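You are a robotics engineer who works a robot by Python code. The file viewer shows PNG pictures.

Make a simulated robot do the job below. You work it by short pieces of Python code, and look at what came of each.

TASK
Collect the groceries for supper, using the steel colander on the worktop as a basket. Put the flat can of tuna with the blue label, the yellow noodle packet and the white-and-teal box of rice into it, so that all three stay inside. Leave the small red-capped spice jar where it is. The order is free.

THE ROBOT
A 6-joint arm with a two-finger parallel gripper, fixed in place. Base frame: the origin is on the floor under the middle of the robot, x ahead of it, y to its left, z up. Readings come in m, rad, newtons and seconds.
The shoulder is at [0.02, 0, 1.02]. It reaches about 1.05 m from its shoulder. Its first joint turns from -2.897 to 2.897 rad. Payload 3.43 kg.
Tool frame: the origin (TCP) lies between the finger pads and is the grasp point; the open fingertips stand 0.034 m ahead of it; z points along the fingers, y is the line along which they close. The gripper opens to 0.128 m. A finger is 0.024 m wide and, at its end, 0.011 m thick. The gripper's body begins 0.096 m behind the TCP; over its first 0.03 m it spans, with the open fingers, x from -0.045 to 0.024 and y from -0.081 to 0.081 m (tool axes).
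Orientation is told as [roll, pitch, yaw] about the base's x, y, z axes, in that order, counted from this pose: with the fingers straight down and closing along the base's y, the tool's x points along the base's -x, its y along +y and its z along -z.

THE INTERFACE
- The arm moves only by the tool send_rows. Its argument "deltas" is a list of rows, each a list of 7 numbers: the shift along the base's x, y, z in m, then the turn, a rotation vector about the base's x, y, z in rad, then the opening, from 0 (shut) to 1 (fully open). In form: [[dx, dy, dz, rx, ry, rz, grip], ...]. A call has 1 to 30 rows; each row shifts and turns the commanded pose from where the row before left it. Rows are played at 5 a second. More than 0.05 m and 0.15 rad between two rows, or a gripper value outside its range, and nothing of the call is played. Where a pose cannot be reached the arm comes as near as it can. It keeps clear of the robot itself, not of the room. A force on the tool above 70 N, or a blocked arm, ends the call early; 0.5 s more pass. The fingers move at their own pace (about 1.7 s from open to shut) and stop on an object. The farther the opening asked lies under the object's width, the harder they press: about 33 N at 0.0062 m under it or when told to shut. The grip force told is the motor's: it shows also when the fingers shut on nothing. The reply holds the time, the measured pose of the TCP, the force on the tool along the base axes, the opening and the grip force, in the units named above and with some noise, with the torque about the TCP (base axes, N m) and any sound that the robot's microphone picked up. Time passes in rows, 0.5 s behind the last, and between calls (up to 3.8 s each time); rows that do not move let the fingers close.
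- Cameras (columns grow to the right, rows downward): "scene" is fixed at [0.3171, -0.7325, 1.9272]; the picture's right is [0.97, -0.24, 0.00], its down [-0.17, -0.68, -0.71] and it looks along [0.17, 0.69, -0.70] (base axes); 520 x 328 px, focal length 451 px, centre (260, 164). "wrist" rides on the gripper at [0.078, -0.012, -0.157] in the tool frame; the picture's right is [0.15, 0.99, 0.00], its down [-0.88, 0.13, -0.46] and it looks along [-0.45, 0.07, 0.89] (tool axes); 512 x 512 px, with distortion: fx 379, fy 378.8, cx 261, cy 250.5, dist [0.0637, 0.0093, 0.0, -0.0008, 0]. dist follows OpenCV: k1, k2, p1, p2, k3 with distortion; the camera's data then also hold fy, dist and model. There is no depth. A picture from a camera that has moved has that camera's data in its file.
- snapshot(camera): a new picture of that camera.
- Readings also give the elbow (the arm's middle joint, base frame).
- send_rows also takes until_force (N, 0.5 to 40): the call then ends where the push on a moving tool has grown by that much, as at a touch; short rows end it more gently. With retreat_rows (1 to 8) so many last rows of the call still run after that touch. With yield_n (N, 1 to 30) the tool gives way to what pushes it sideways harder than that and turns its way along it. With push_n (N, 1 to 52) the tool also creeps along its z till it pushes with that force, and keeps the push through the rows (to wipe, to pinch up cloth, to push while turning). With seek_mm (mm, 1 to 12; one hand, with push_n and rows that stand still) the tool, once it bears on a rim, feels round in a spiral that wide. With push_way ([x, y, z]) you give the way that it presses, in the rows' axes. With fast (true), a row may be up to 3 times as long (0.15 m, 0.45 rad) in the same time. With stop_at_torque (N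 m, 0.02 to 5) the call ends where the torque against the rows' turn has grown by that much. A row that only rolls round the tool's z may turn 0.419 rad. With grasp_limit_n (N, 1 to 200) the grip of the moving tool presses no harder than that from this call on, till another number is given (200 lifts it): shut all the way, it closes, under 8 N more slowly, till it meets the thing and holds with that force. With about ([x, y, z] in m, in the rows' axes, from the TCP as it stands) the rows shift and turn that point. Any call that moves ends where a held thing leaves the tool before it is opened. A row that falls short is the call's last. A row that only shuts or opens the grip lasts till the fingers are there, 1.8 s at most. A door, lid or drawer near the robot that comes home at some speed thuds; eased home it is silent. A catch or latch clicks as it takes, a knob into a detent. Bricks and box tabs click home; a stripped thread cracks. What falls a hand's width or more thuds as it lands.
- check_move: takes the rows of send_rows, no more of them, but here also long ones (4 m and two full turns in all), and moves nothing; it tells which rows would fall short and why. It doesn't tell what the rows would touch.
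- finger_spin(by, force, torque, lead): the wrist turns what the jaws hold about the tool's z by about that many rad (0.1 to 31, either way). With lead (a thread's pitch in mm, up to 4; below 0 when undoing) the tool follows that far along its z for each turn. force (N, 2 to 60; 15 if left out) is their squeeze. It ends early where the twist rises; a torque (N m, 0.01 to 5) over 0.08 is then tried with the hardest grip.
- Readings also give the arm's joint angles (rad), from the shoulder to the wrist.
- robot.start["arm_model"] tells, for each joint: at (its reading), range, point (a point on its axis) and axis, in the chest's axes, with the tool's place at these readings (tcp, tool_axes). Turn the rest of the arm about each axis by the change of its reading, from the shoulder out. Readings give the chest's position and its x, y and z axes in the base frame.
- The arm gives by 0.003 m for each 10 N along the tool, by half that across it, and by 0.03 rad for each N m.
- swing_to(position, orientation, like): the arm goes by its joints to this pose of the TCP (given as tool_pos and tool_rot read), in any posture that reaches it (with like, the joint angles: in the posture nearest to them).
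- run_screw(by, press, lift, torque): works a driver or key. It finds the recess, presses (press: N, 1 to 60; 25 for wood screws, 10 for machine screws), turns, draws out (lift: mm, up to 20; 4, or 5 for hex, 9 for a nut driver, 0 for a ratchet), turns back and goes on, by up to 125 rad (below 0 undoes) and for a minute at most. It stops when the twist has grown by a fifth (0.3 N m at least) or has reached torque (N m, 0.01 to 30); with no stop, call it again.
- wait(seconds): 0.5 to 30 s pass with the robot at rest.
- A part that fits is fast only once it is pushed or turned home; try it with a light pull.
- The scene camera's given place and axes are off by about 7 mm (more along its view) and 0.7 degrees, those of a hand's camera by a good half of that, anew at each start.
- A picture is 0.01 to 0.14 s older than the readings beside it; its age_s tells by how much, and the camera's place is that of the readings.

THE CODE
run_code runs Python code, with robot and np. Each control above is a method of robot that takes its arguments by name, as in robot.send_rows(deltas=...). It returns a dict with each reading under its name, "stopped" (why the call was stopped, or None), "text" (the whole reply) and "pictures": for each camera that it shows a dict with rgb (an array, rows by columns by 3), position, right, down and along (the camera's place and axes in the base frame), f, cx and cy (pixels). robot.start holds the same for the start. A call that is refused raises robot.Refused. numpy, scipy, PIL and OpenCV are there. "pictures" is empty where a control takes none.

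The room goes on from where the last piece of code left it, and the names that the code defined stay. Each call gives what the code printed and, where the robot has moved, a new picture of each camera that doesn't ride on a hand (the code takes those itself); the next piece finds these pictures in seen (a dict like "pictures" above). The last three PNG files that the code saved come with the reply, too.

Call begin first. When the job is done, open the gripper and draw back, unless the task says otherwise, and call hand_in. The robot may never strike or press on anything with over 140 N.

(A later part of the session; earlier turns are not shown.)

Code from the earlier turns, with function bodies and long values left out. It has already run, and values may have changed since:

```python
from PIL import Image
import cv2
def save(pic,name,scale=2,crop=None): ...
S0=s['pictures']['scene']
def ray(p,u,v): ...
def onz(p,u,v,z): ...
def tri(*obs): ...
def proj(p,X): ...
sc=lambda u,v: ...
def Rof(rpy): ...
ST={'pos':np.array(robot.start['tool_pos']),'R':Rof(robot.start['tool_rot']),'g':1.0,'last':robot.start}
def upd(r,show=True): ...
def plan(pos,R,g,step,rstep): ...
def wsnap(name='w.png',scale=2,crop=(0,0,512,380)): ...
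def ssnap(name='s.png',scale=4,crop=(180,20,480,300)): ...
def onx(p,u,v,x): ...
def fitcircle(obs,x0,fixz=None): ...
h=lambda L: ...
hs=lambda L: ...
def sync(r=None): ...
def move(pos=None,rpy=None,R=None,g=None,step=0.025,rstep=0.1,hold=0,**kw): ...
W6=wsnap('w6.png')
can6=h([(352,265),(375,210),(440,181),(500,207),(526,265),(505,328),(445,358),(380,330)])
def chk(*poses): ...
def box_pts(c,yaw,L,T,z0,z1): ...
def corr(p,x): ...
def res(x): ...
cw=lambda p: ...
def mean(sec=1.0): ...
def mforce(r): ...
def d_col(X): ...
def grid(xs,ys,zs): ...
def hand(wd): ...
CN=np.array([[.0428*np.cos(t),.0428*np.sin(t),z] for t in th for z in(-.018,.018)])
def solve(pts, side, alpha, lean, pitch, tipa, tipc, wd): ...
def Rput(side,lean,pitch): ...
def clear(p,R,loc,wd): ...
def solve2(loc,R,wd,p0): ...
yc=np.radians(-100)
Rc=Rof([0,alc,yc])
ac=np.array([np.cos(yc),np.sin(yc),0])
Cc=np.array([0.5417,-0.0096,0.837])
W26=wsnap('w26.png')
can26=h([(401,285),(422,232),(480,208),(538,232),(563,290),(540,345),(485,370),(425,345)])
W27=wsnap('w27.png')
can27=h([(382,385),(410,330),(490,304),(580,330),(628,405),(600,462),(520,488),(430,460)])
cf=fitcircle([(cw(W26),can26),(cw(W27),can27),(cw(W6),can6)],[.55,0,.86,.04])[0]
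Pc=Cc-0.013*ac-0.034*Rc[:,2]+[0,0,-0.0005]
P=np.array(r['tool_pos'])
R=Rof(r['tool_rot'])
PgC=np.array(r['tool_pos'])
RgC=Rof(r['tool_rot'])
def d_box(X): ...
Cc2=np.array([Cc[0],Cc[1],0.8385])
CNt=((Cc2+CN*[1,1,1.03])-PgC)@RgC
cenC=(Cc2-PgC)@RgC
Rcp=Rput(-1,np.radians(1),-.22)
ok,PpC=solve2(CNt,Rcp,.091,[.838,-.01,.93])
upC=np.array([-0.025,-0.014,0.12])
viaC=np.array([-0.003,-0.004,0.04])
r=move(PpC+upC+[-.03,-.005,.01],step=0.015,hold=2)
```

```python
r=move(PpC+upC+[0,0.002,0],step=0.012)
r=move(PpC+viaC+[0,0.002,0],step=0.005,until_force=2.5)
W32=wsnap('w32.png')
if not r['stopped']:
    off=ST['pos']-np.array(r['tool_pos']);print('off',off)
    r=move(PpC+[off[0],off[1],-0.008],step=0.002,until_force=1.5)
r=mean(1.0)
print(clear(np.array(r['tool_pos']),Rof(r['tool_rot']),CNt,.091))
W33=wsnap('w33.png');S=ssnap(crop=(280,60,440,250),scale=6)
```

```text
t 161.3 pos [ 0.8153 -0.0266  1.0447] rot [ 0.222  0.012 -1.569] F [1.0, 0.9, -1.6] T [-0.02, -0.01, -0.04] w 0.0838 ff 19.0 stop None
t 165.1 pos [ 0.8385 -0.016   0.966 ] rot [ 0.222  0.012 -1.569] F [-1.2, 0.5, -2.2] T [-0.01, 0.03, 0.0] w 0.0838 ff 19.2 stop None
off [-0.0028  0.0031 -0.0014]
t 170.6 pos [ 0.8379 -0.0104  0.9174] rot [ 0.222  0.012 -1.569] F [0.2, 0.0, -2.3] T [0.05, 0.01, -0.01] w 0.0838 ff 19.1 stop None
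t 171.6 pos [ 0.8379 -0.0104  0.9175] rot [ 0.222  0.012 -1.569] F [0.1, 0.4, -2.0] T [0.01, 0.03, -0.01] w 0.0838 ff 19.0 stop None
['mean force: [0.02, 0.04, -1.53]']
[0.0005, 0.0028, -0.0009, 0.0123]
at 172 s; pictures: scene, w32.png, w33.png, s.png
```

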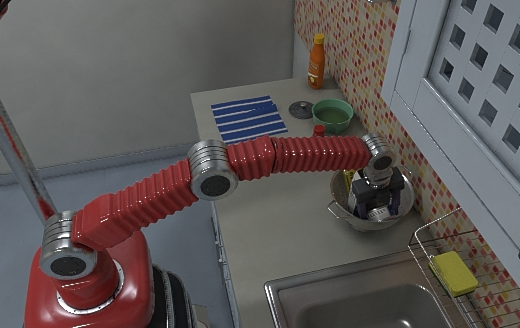

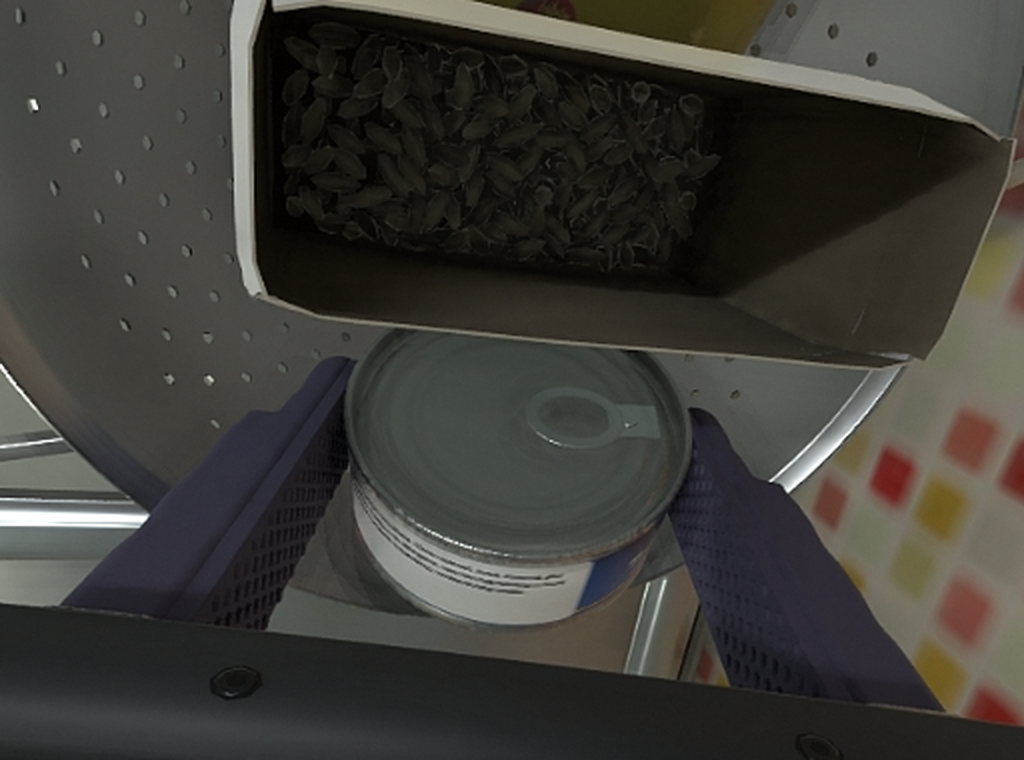

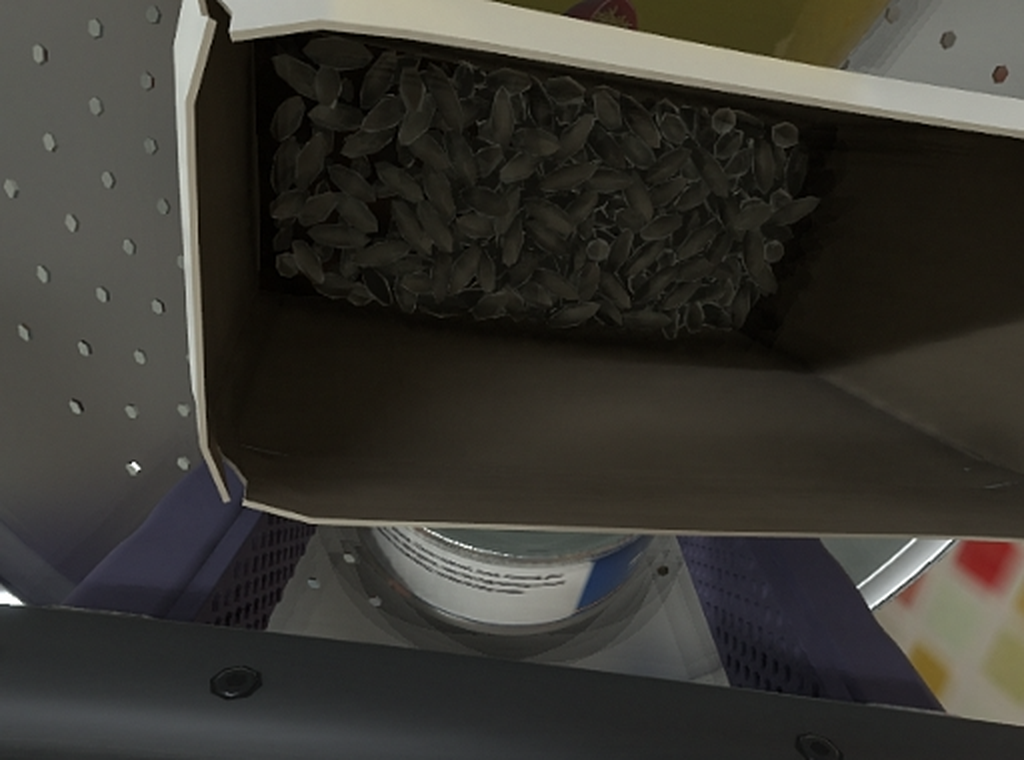

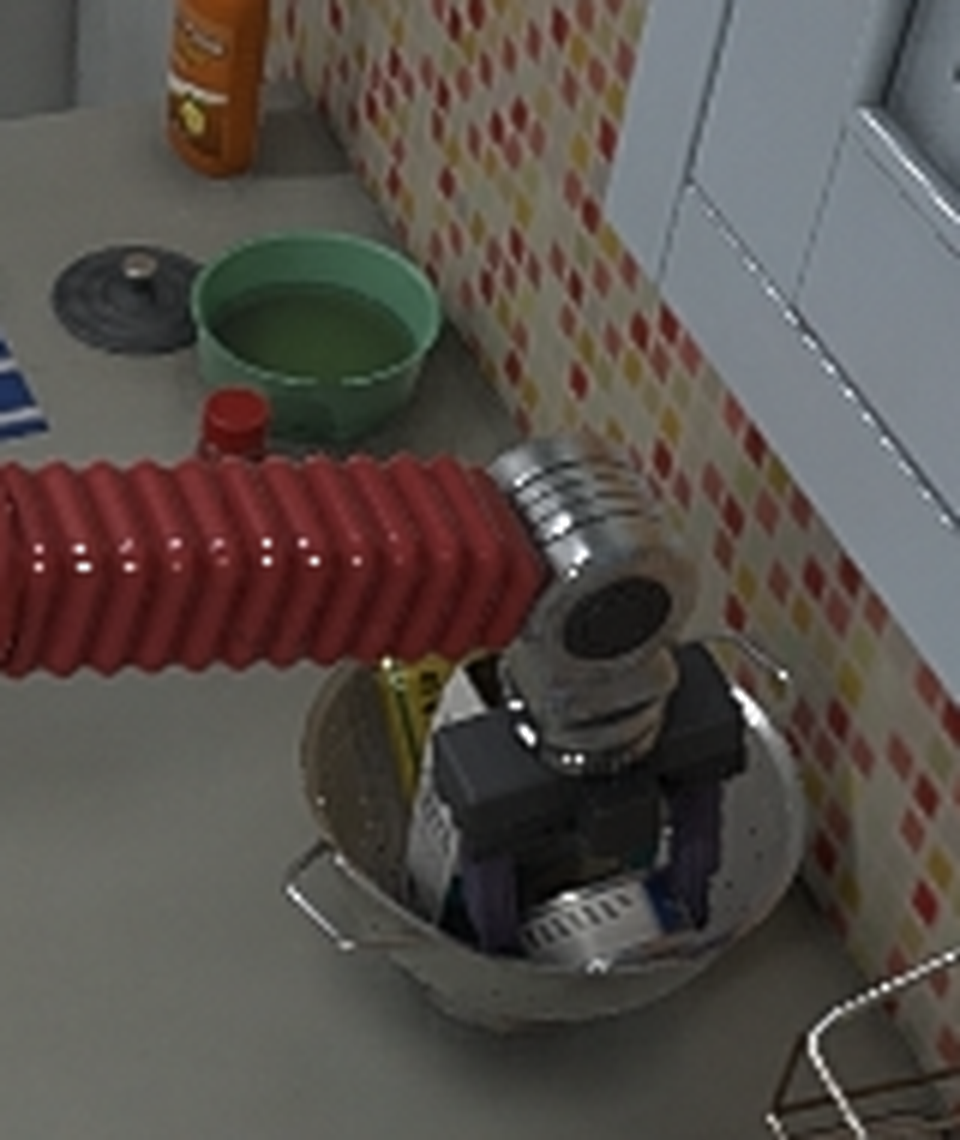

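```python
r=move(ST['pos']+[0.0005,0,-0.008],step=0.001,until_force=1.3)
r=mean(1.0)
```

```text
t 173.0 pos [ 0.838  -0.0113  0.9152] rot [ 0.222  0.012 -1.569] F [0.8, 0.3, -0.6] T [0.07, -0.04, -0.01] w 0.0838 ff 18.5 stop stopped in row 4: the force on the tool changed by as much as was asked; the commanded pose now lies on the row's line, as far along as the tool got
NOT AT AIM
t 174.0 pos [ 0.8383 -0.0116  0.9152] rot [ 0.219  0.015 -1.57 ] F [0.6, 2.1, -0.7] T [0.11, 0.03, -0.09] w 0.0838 ff 18.6 stop None
['mean force: [-0.16, 1.87, 0.15]']
at 174 s; pictures: scene
```

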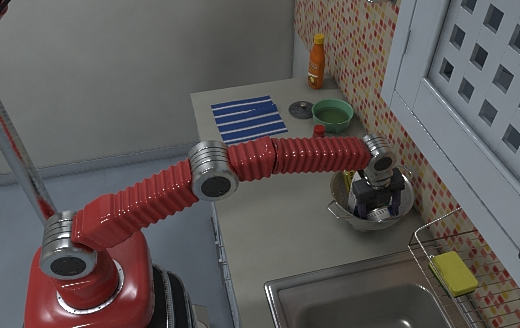

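```python
r=move(ST['pos']+[0,0.0008,0.001],step=0.001)
r=move(g=0.70,hold=3)
r=mean(1.0)
W34=wsnap('w34.png');S=ssnap(crop=(280,60,440,250),scale=6)
```

```text
t 174.7 pos [ 0.8383 -0.0102  0.9164] rot [ 0.219  0.012 -1.569] F [0.2, 0.0, -1.3] T [-0.03, 0.0, -0.03] w 0.0838 ff 18.7 stop None
t 176.1 pos [ 0.8385 -0.0106  0.9177] rot [ 0.219  0.012 -1.569] F [-0.1, 0.4, -0.3] T [0.02, -0.03, 0.0] w 0.0899 ff 0.0 stop None
t 177.1 pos [ 0.8385 -0.0106  0.9176] rot [ 0.219  0.012 -1.569] F [-0.8, 0.4, 0.4] T [-0.01, 0.0, 0.0] w 0.0899 ff 0.0 stop None
['mean force: [0.16, -0.19, -0.08]']
at 177 s; pictures: scene, w34.png, s.png
```

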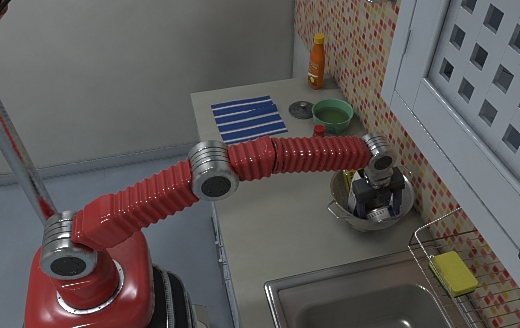

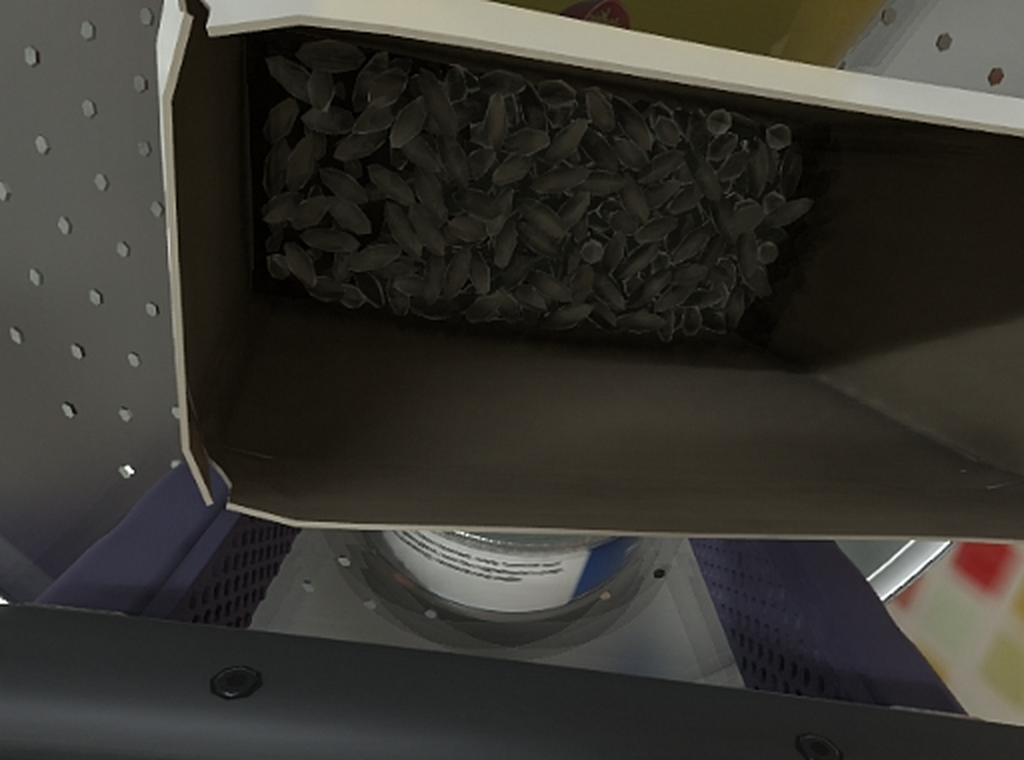

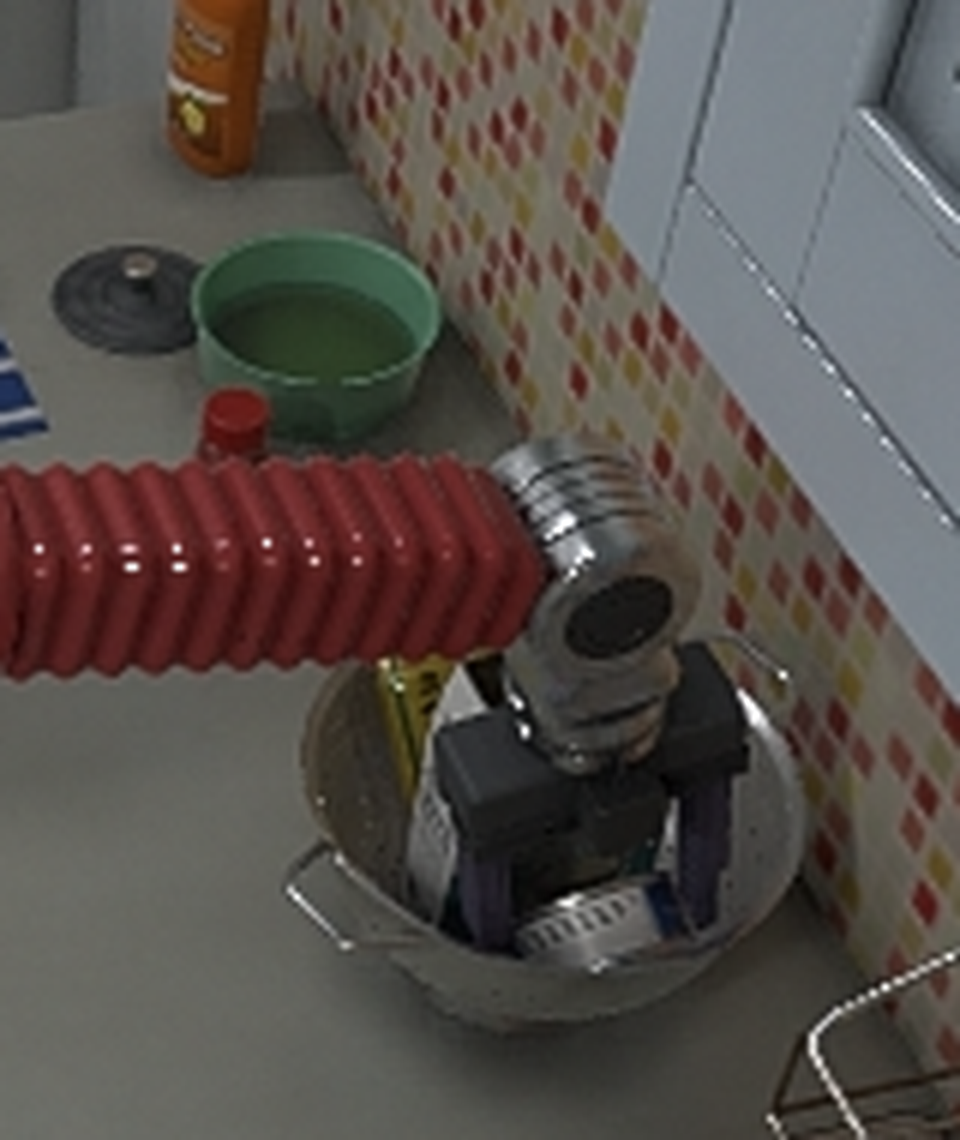

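```python
p0=ST['pos'].copy()
r=move(p0-0.03*ST['R'][:,2]+[0.001,0,0],step=0.003,until_force=2.5)
if not r['stopped']:
    r=move(p0-0.07*ST['R'][:,2]+[0.002,-0.002,0],g=0.8,step=0.005,until_force=2.5)
if not r['stopped']:
    r=move(p0-0.125*ST['R'][:,2]+[0,-0.008,0],step=0.005,until_force=2.5)
if not r['stopped']:
    r=move([0.75,-0.03,1.10],g=1.0,step=0.012)
    r=move([0.73,0.05,1.14],[0,-0.25,0],hold=2)
W35=wsnap('w35.png');S=ssnap(crop=(280,60,440,250),scale=6)
```

```text
t 179.5 pos [ 0.833  -0.0094  0.945 ] rot [ 0.221  0.012 -1.569] F [0.7, -0.6, -0.9] T [0.01, -0.01, -0.01] w 0.0899 ff 0.1 stop None
t 181.6 pos [ 0.8248 -0.0132  0.9846] rot [ 0.219  0.012 -1.569] F [-0.3, 0.4, 0.1] T [-0.01, -0.02, 0.0] w 0.1025 ff 0.1 stop None
t 184.4 pos [ 0.8101 -0.0191  1.0374] rot [ 0.219  0.012 -1.569] F [0.0, 0.3, -0.2] T [-0.03, -0.02, -0.01] w 0.1025 ff 0.0 stop None
t 186.4 pos [ 0.7494 -0.0283  1.102 ] rot [ 0.221  0.012 -1.569] F [-0.6, 0.4, -0.6] T [0.01, 0.0, 0.02] w 0.1278 ff 0.2 stop None
t 190.0 pos [0.7292 0.0494 1.1398] rot [ 0.002 -0.248 -0.002] F [-0.1, -0.2, 0.0] T [-0.01, 0.02, 0.0] w 0.1278 ff 0.0 stop None
at 190 s; pictures: scene, w35.png, s.png
```

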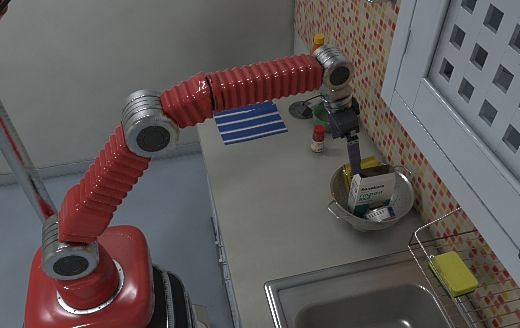

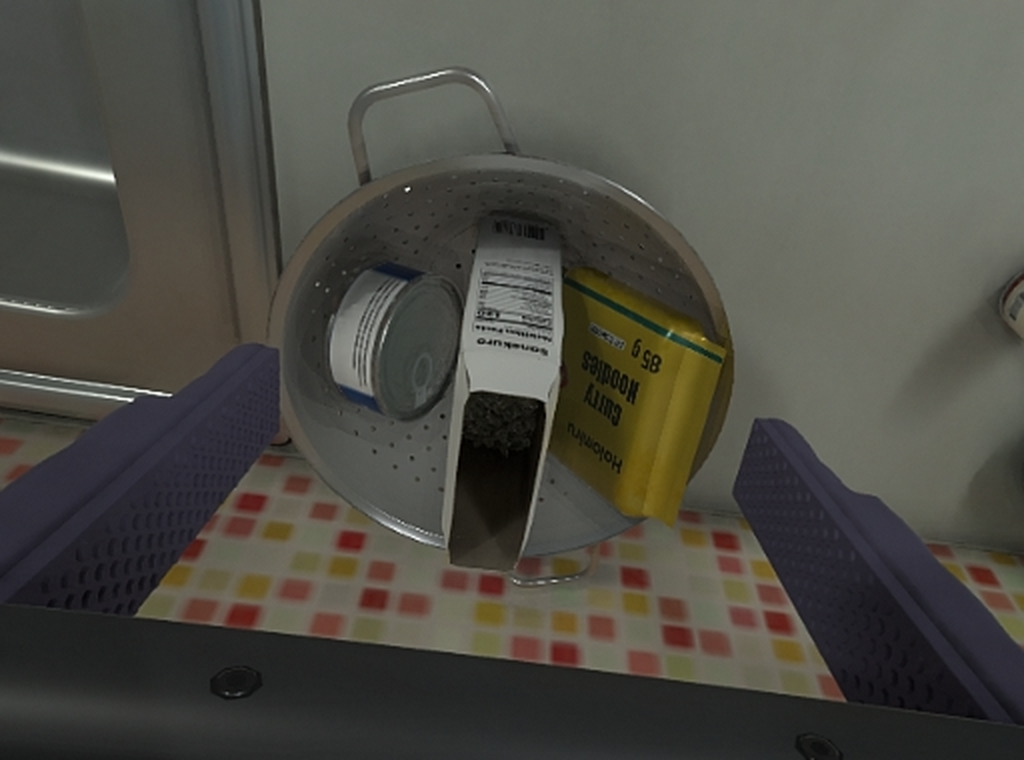

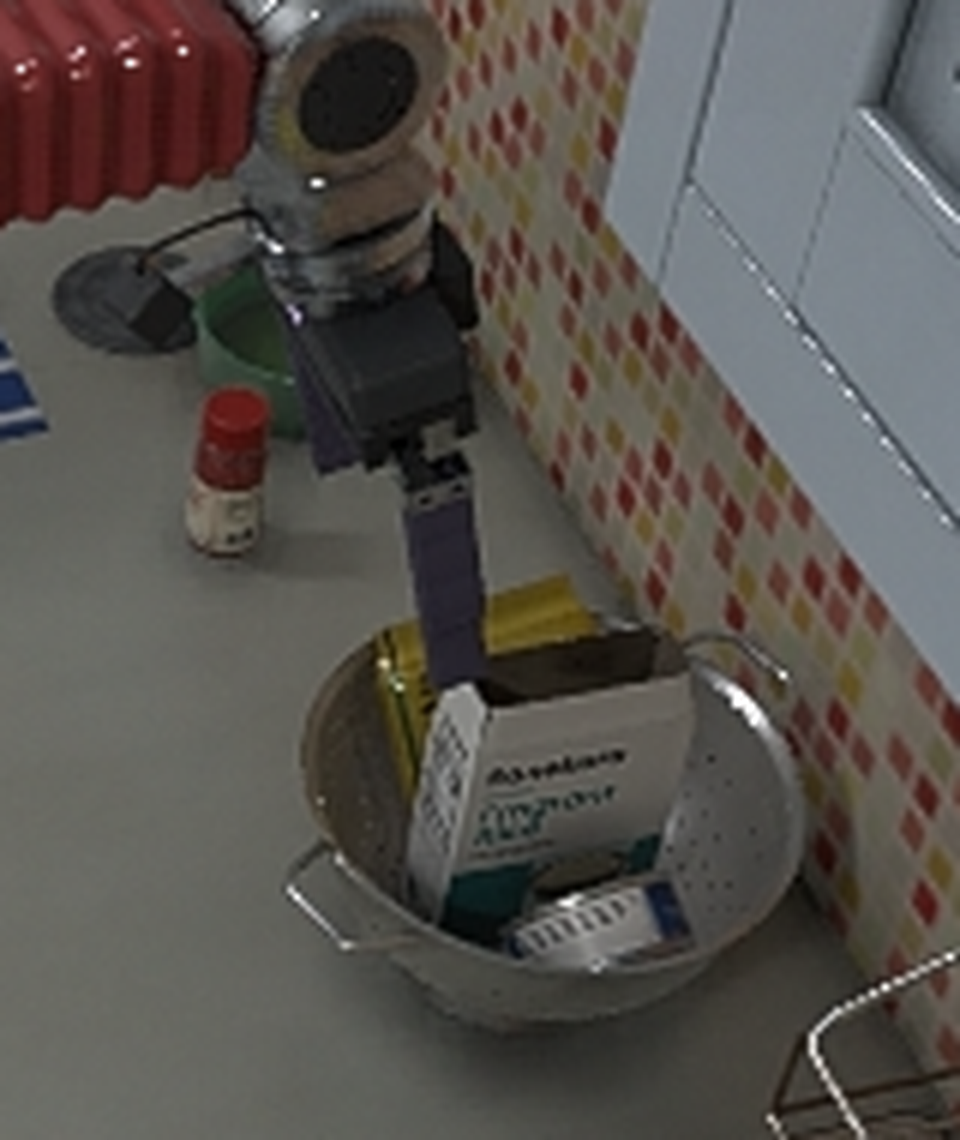

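```python
r=move([0.55,0.10,1.20],[0,-0.35,0],hold=2)
Wa=wsnap('wa.png')
r=mean(8)
Wb=wsnap('wb.png')
print('wrist change',np.abs(cv2.GaussianBlur(Wa['rgb'].astype(np.float32),(0,0),1.5)-cv2.GaussianBlur(Wb['rgb'].astype(np.float32),(0,0),1.5)).max())
r=move([0.33,0.33,1.205],[0,0,0],hold=2)
S1=ssnap('s.png')
d=np.abs(cv2.GaussianBlur(S1['rgb'].astype(np.float32),(0,0),1)-cv2.GaussianBlur(S0['rgb'].astype(np.float32),(0,0),1)).max(2)
Image.fromarray(np.clip(d*5,0,255).astype(np.uint8)).resize((1040,656)).save('d.png')
```

```text
t 192.1 pos [0.5488 0.1    1.2001] rot [-0.005 -0.349 -0.001] F [0.1, -0.9, 0.8] T [-0.03, 0.02, -0.02] w 0.1278 ff 0.1 stop None
t 200.1 pos [0.5491 0.0999 1.2001] rot [-0.005 -0.347 -0.001] F [0.5, 0.0, 0.4] T [0.02, 0.0, 0.0] w 0.1278 ff 0.1 stop None
['mean force: [-0.06, 0.01, -0.01]']
wrist change 42.5347
t 203.2 pos [0.3302 0.3305 1.206 ] rot [-0.005  0.002 -0.002] F [-0.7, 0.6, -0.1] T [-0.01, 0.02, -0.01] w 0.1278 ff 0.1 stop None
at 203 s; pictures: scene, wb.png, s.png, d.png
```

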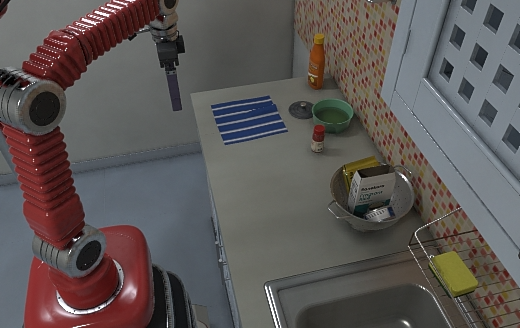

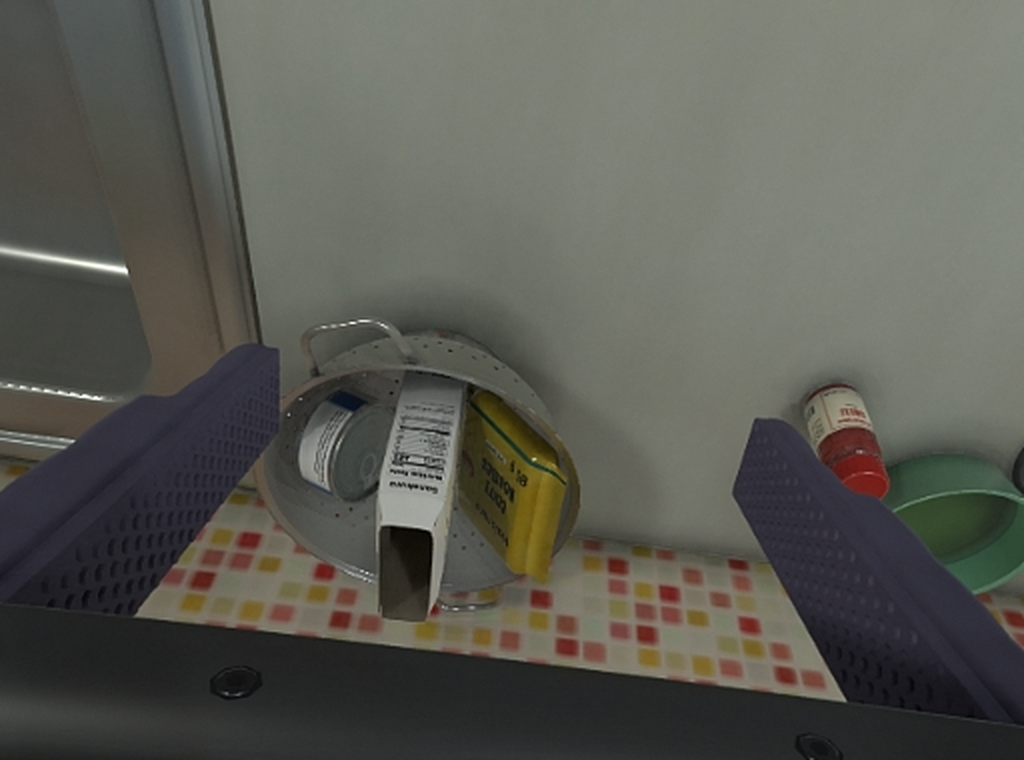

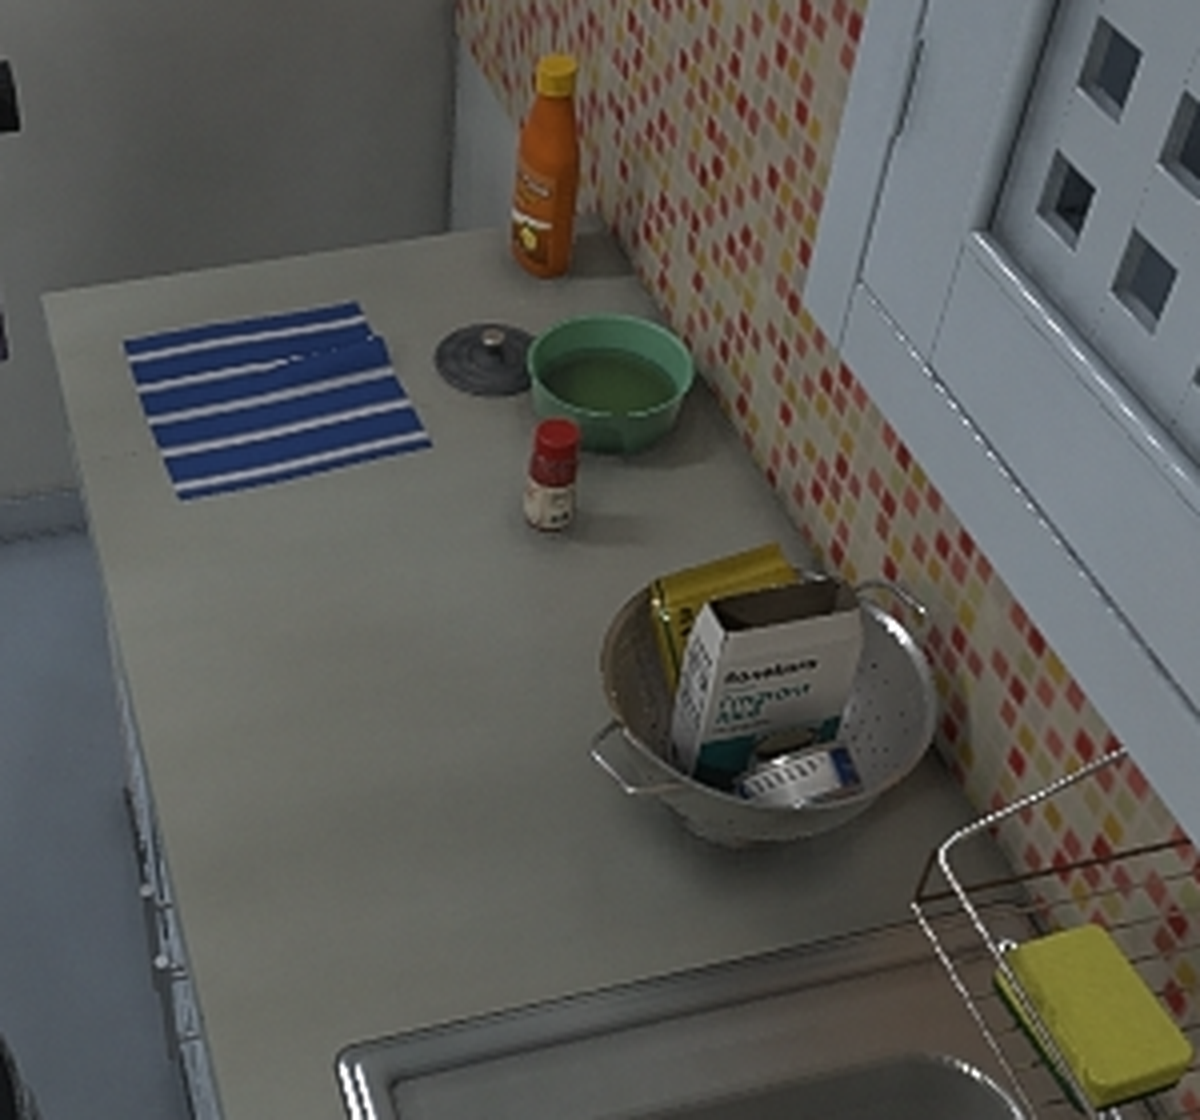

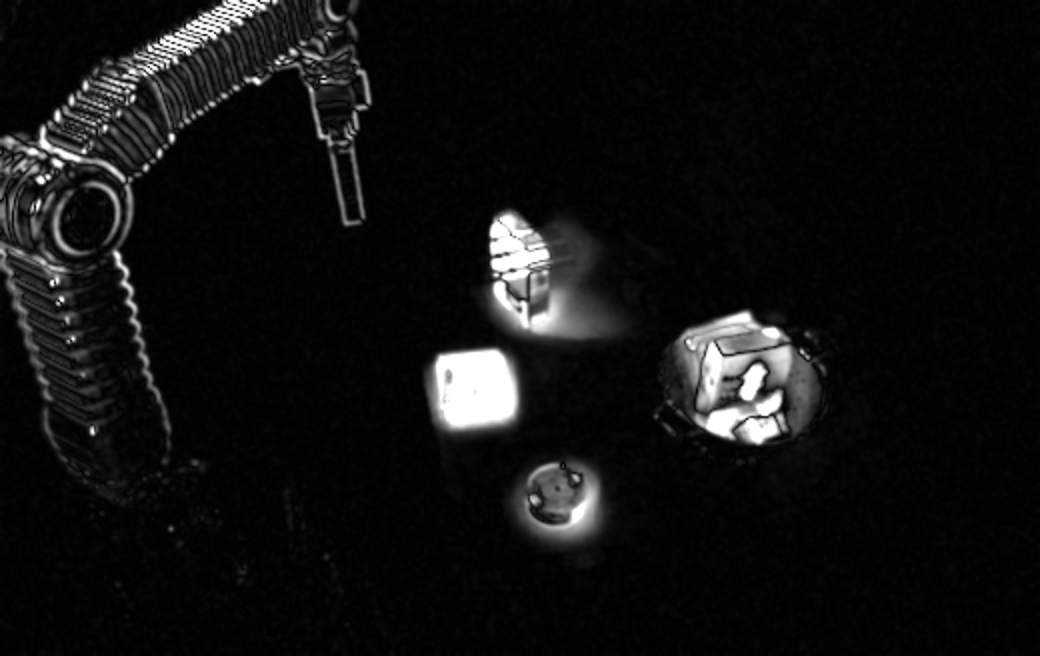

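```python
r=mean(8)
S2=robot.snapshot(camera='scene')['pictures']['scene']
b=lambda p:cv2.GaussianBlur(p['rgb'].astype(np.float32),(0,0),1)
d=np.abs(b(S2)-b(S1)).max(2)
print('colander region max change',d[150:235,325:420].max(),'empty worktop (noise)',d[170:255,225:320].max())
```

```text
t 211.2 pos [0.3304 0.3303 1.2061] rot [-0.003  0.003 -0.001] F [0.3, 0.0, -0.1] T [0.02, 0.0, -0.04] w 0.1278 ff 0.1 stop None
['mean force: [0.0, 0.02, -0.02]']
colander region max change 2.2453308 empty worktop (noise) 2.1436005
at 211 s; pictures: scene
```

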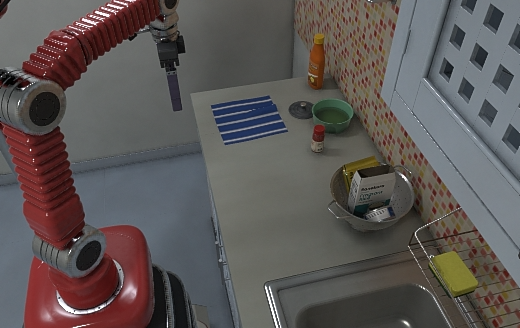

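Request:
hand_in()

```text
Handed in.
```

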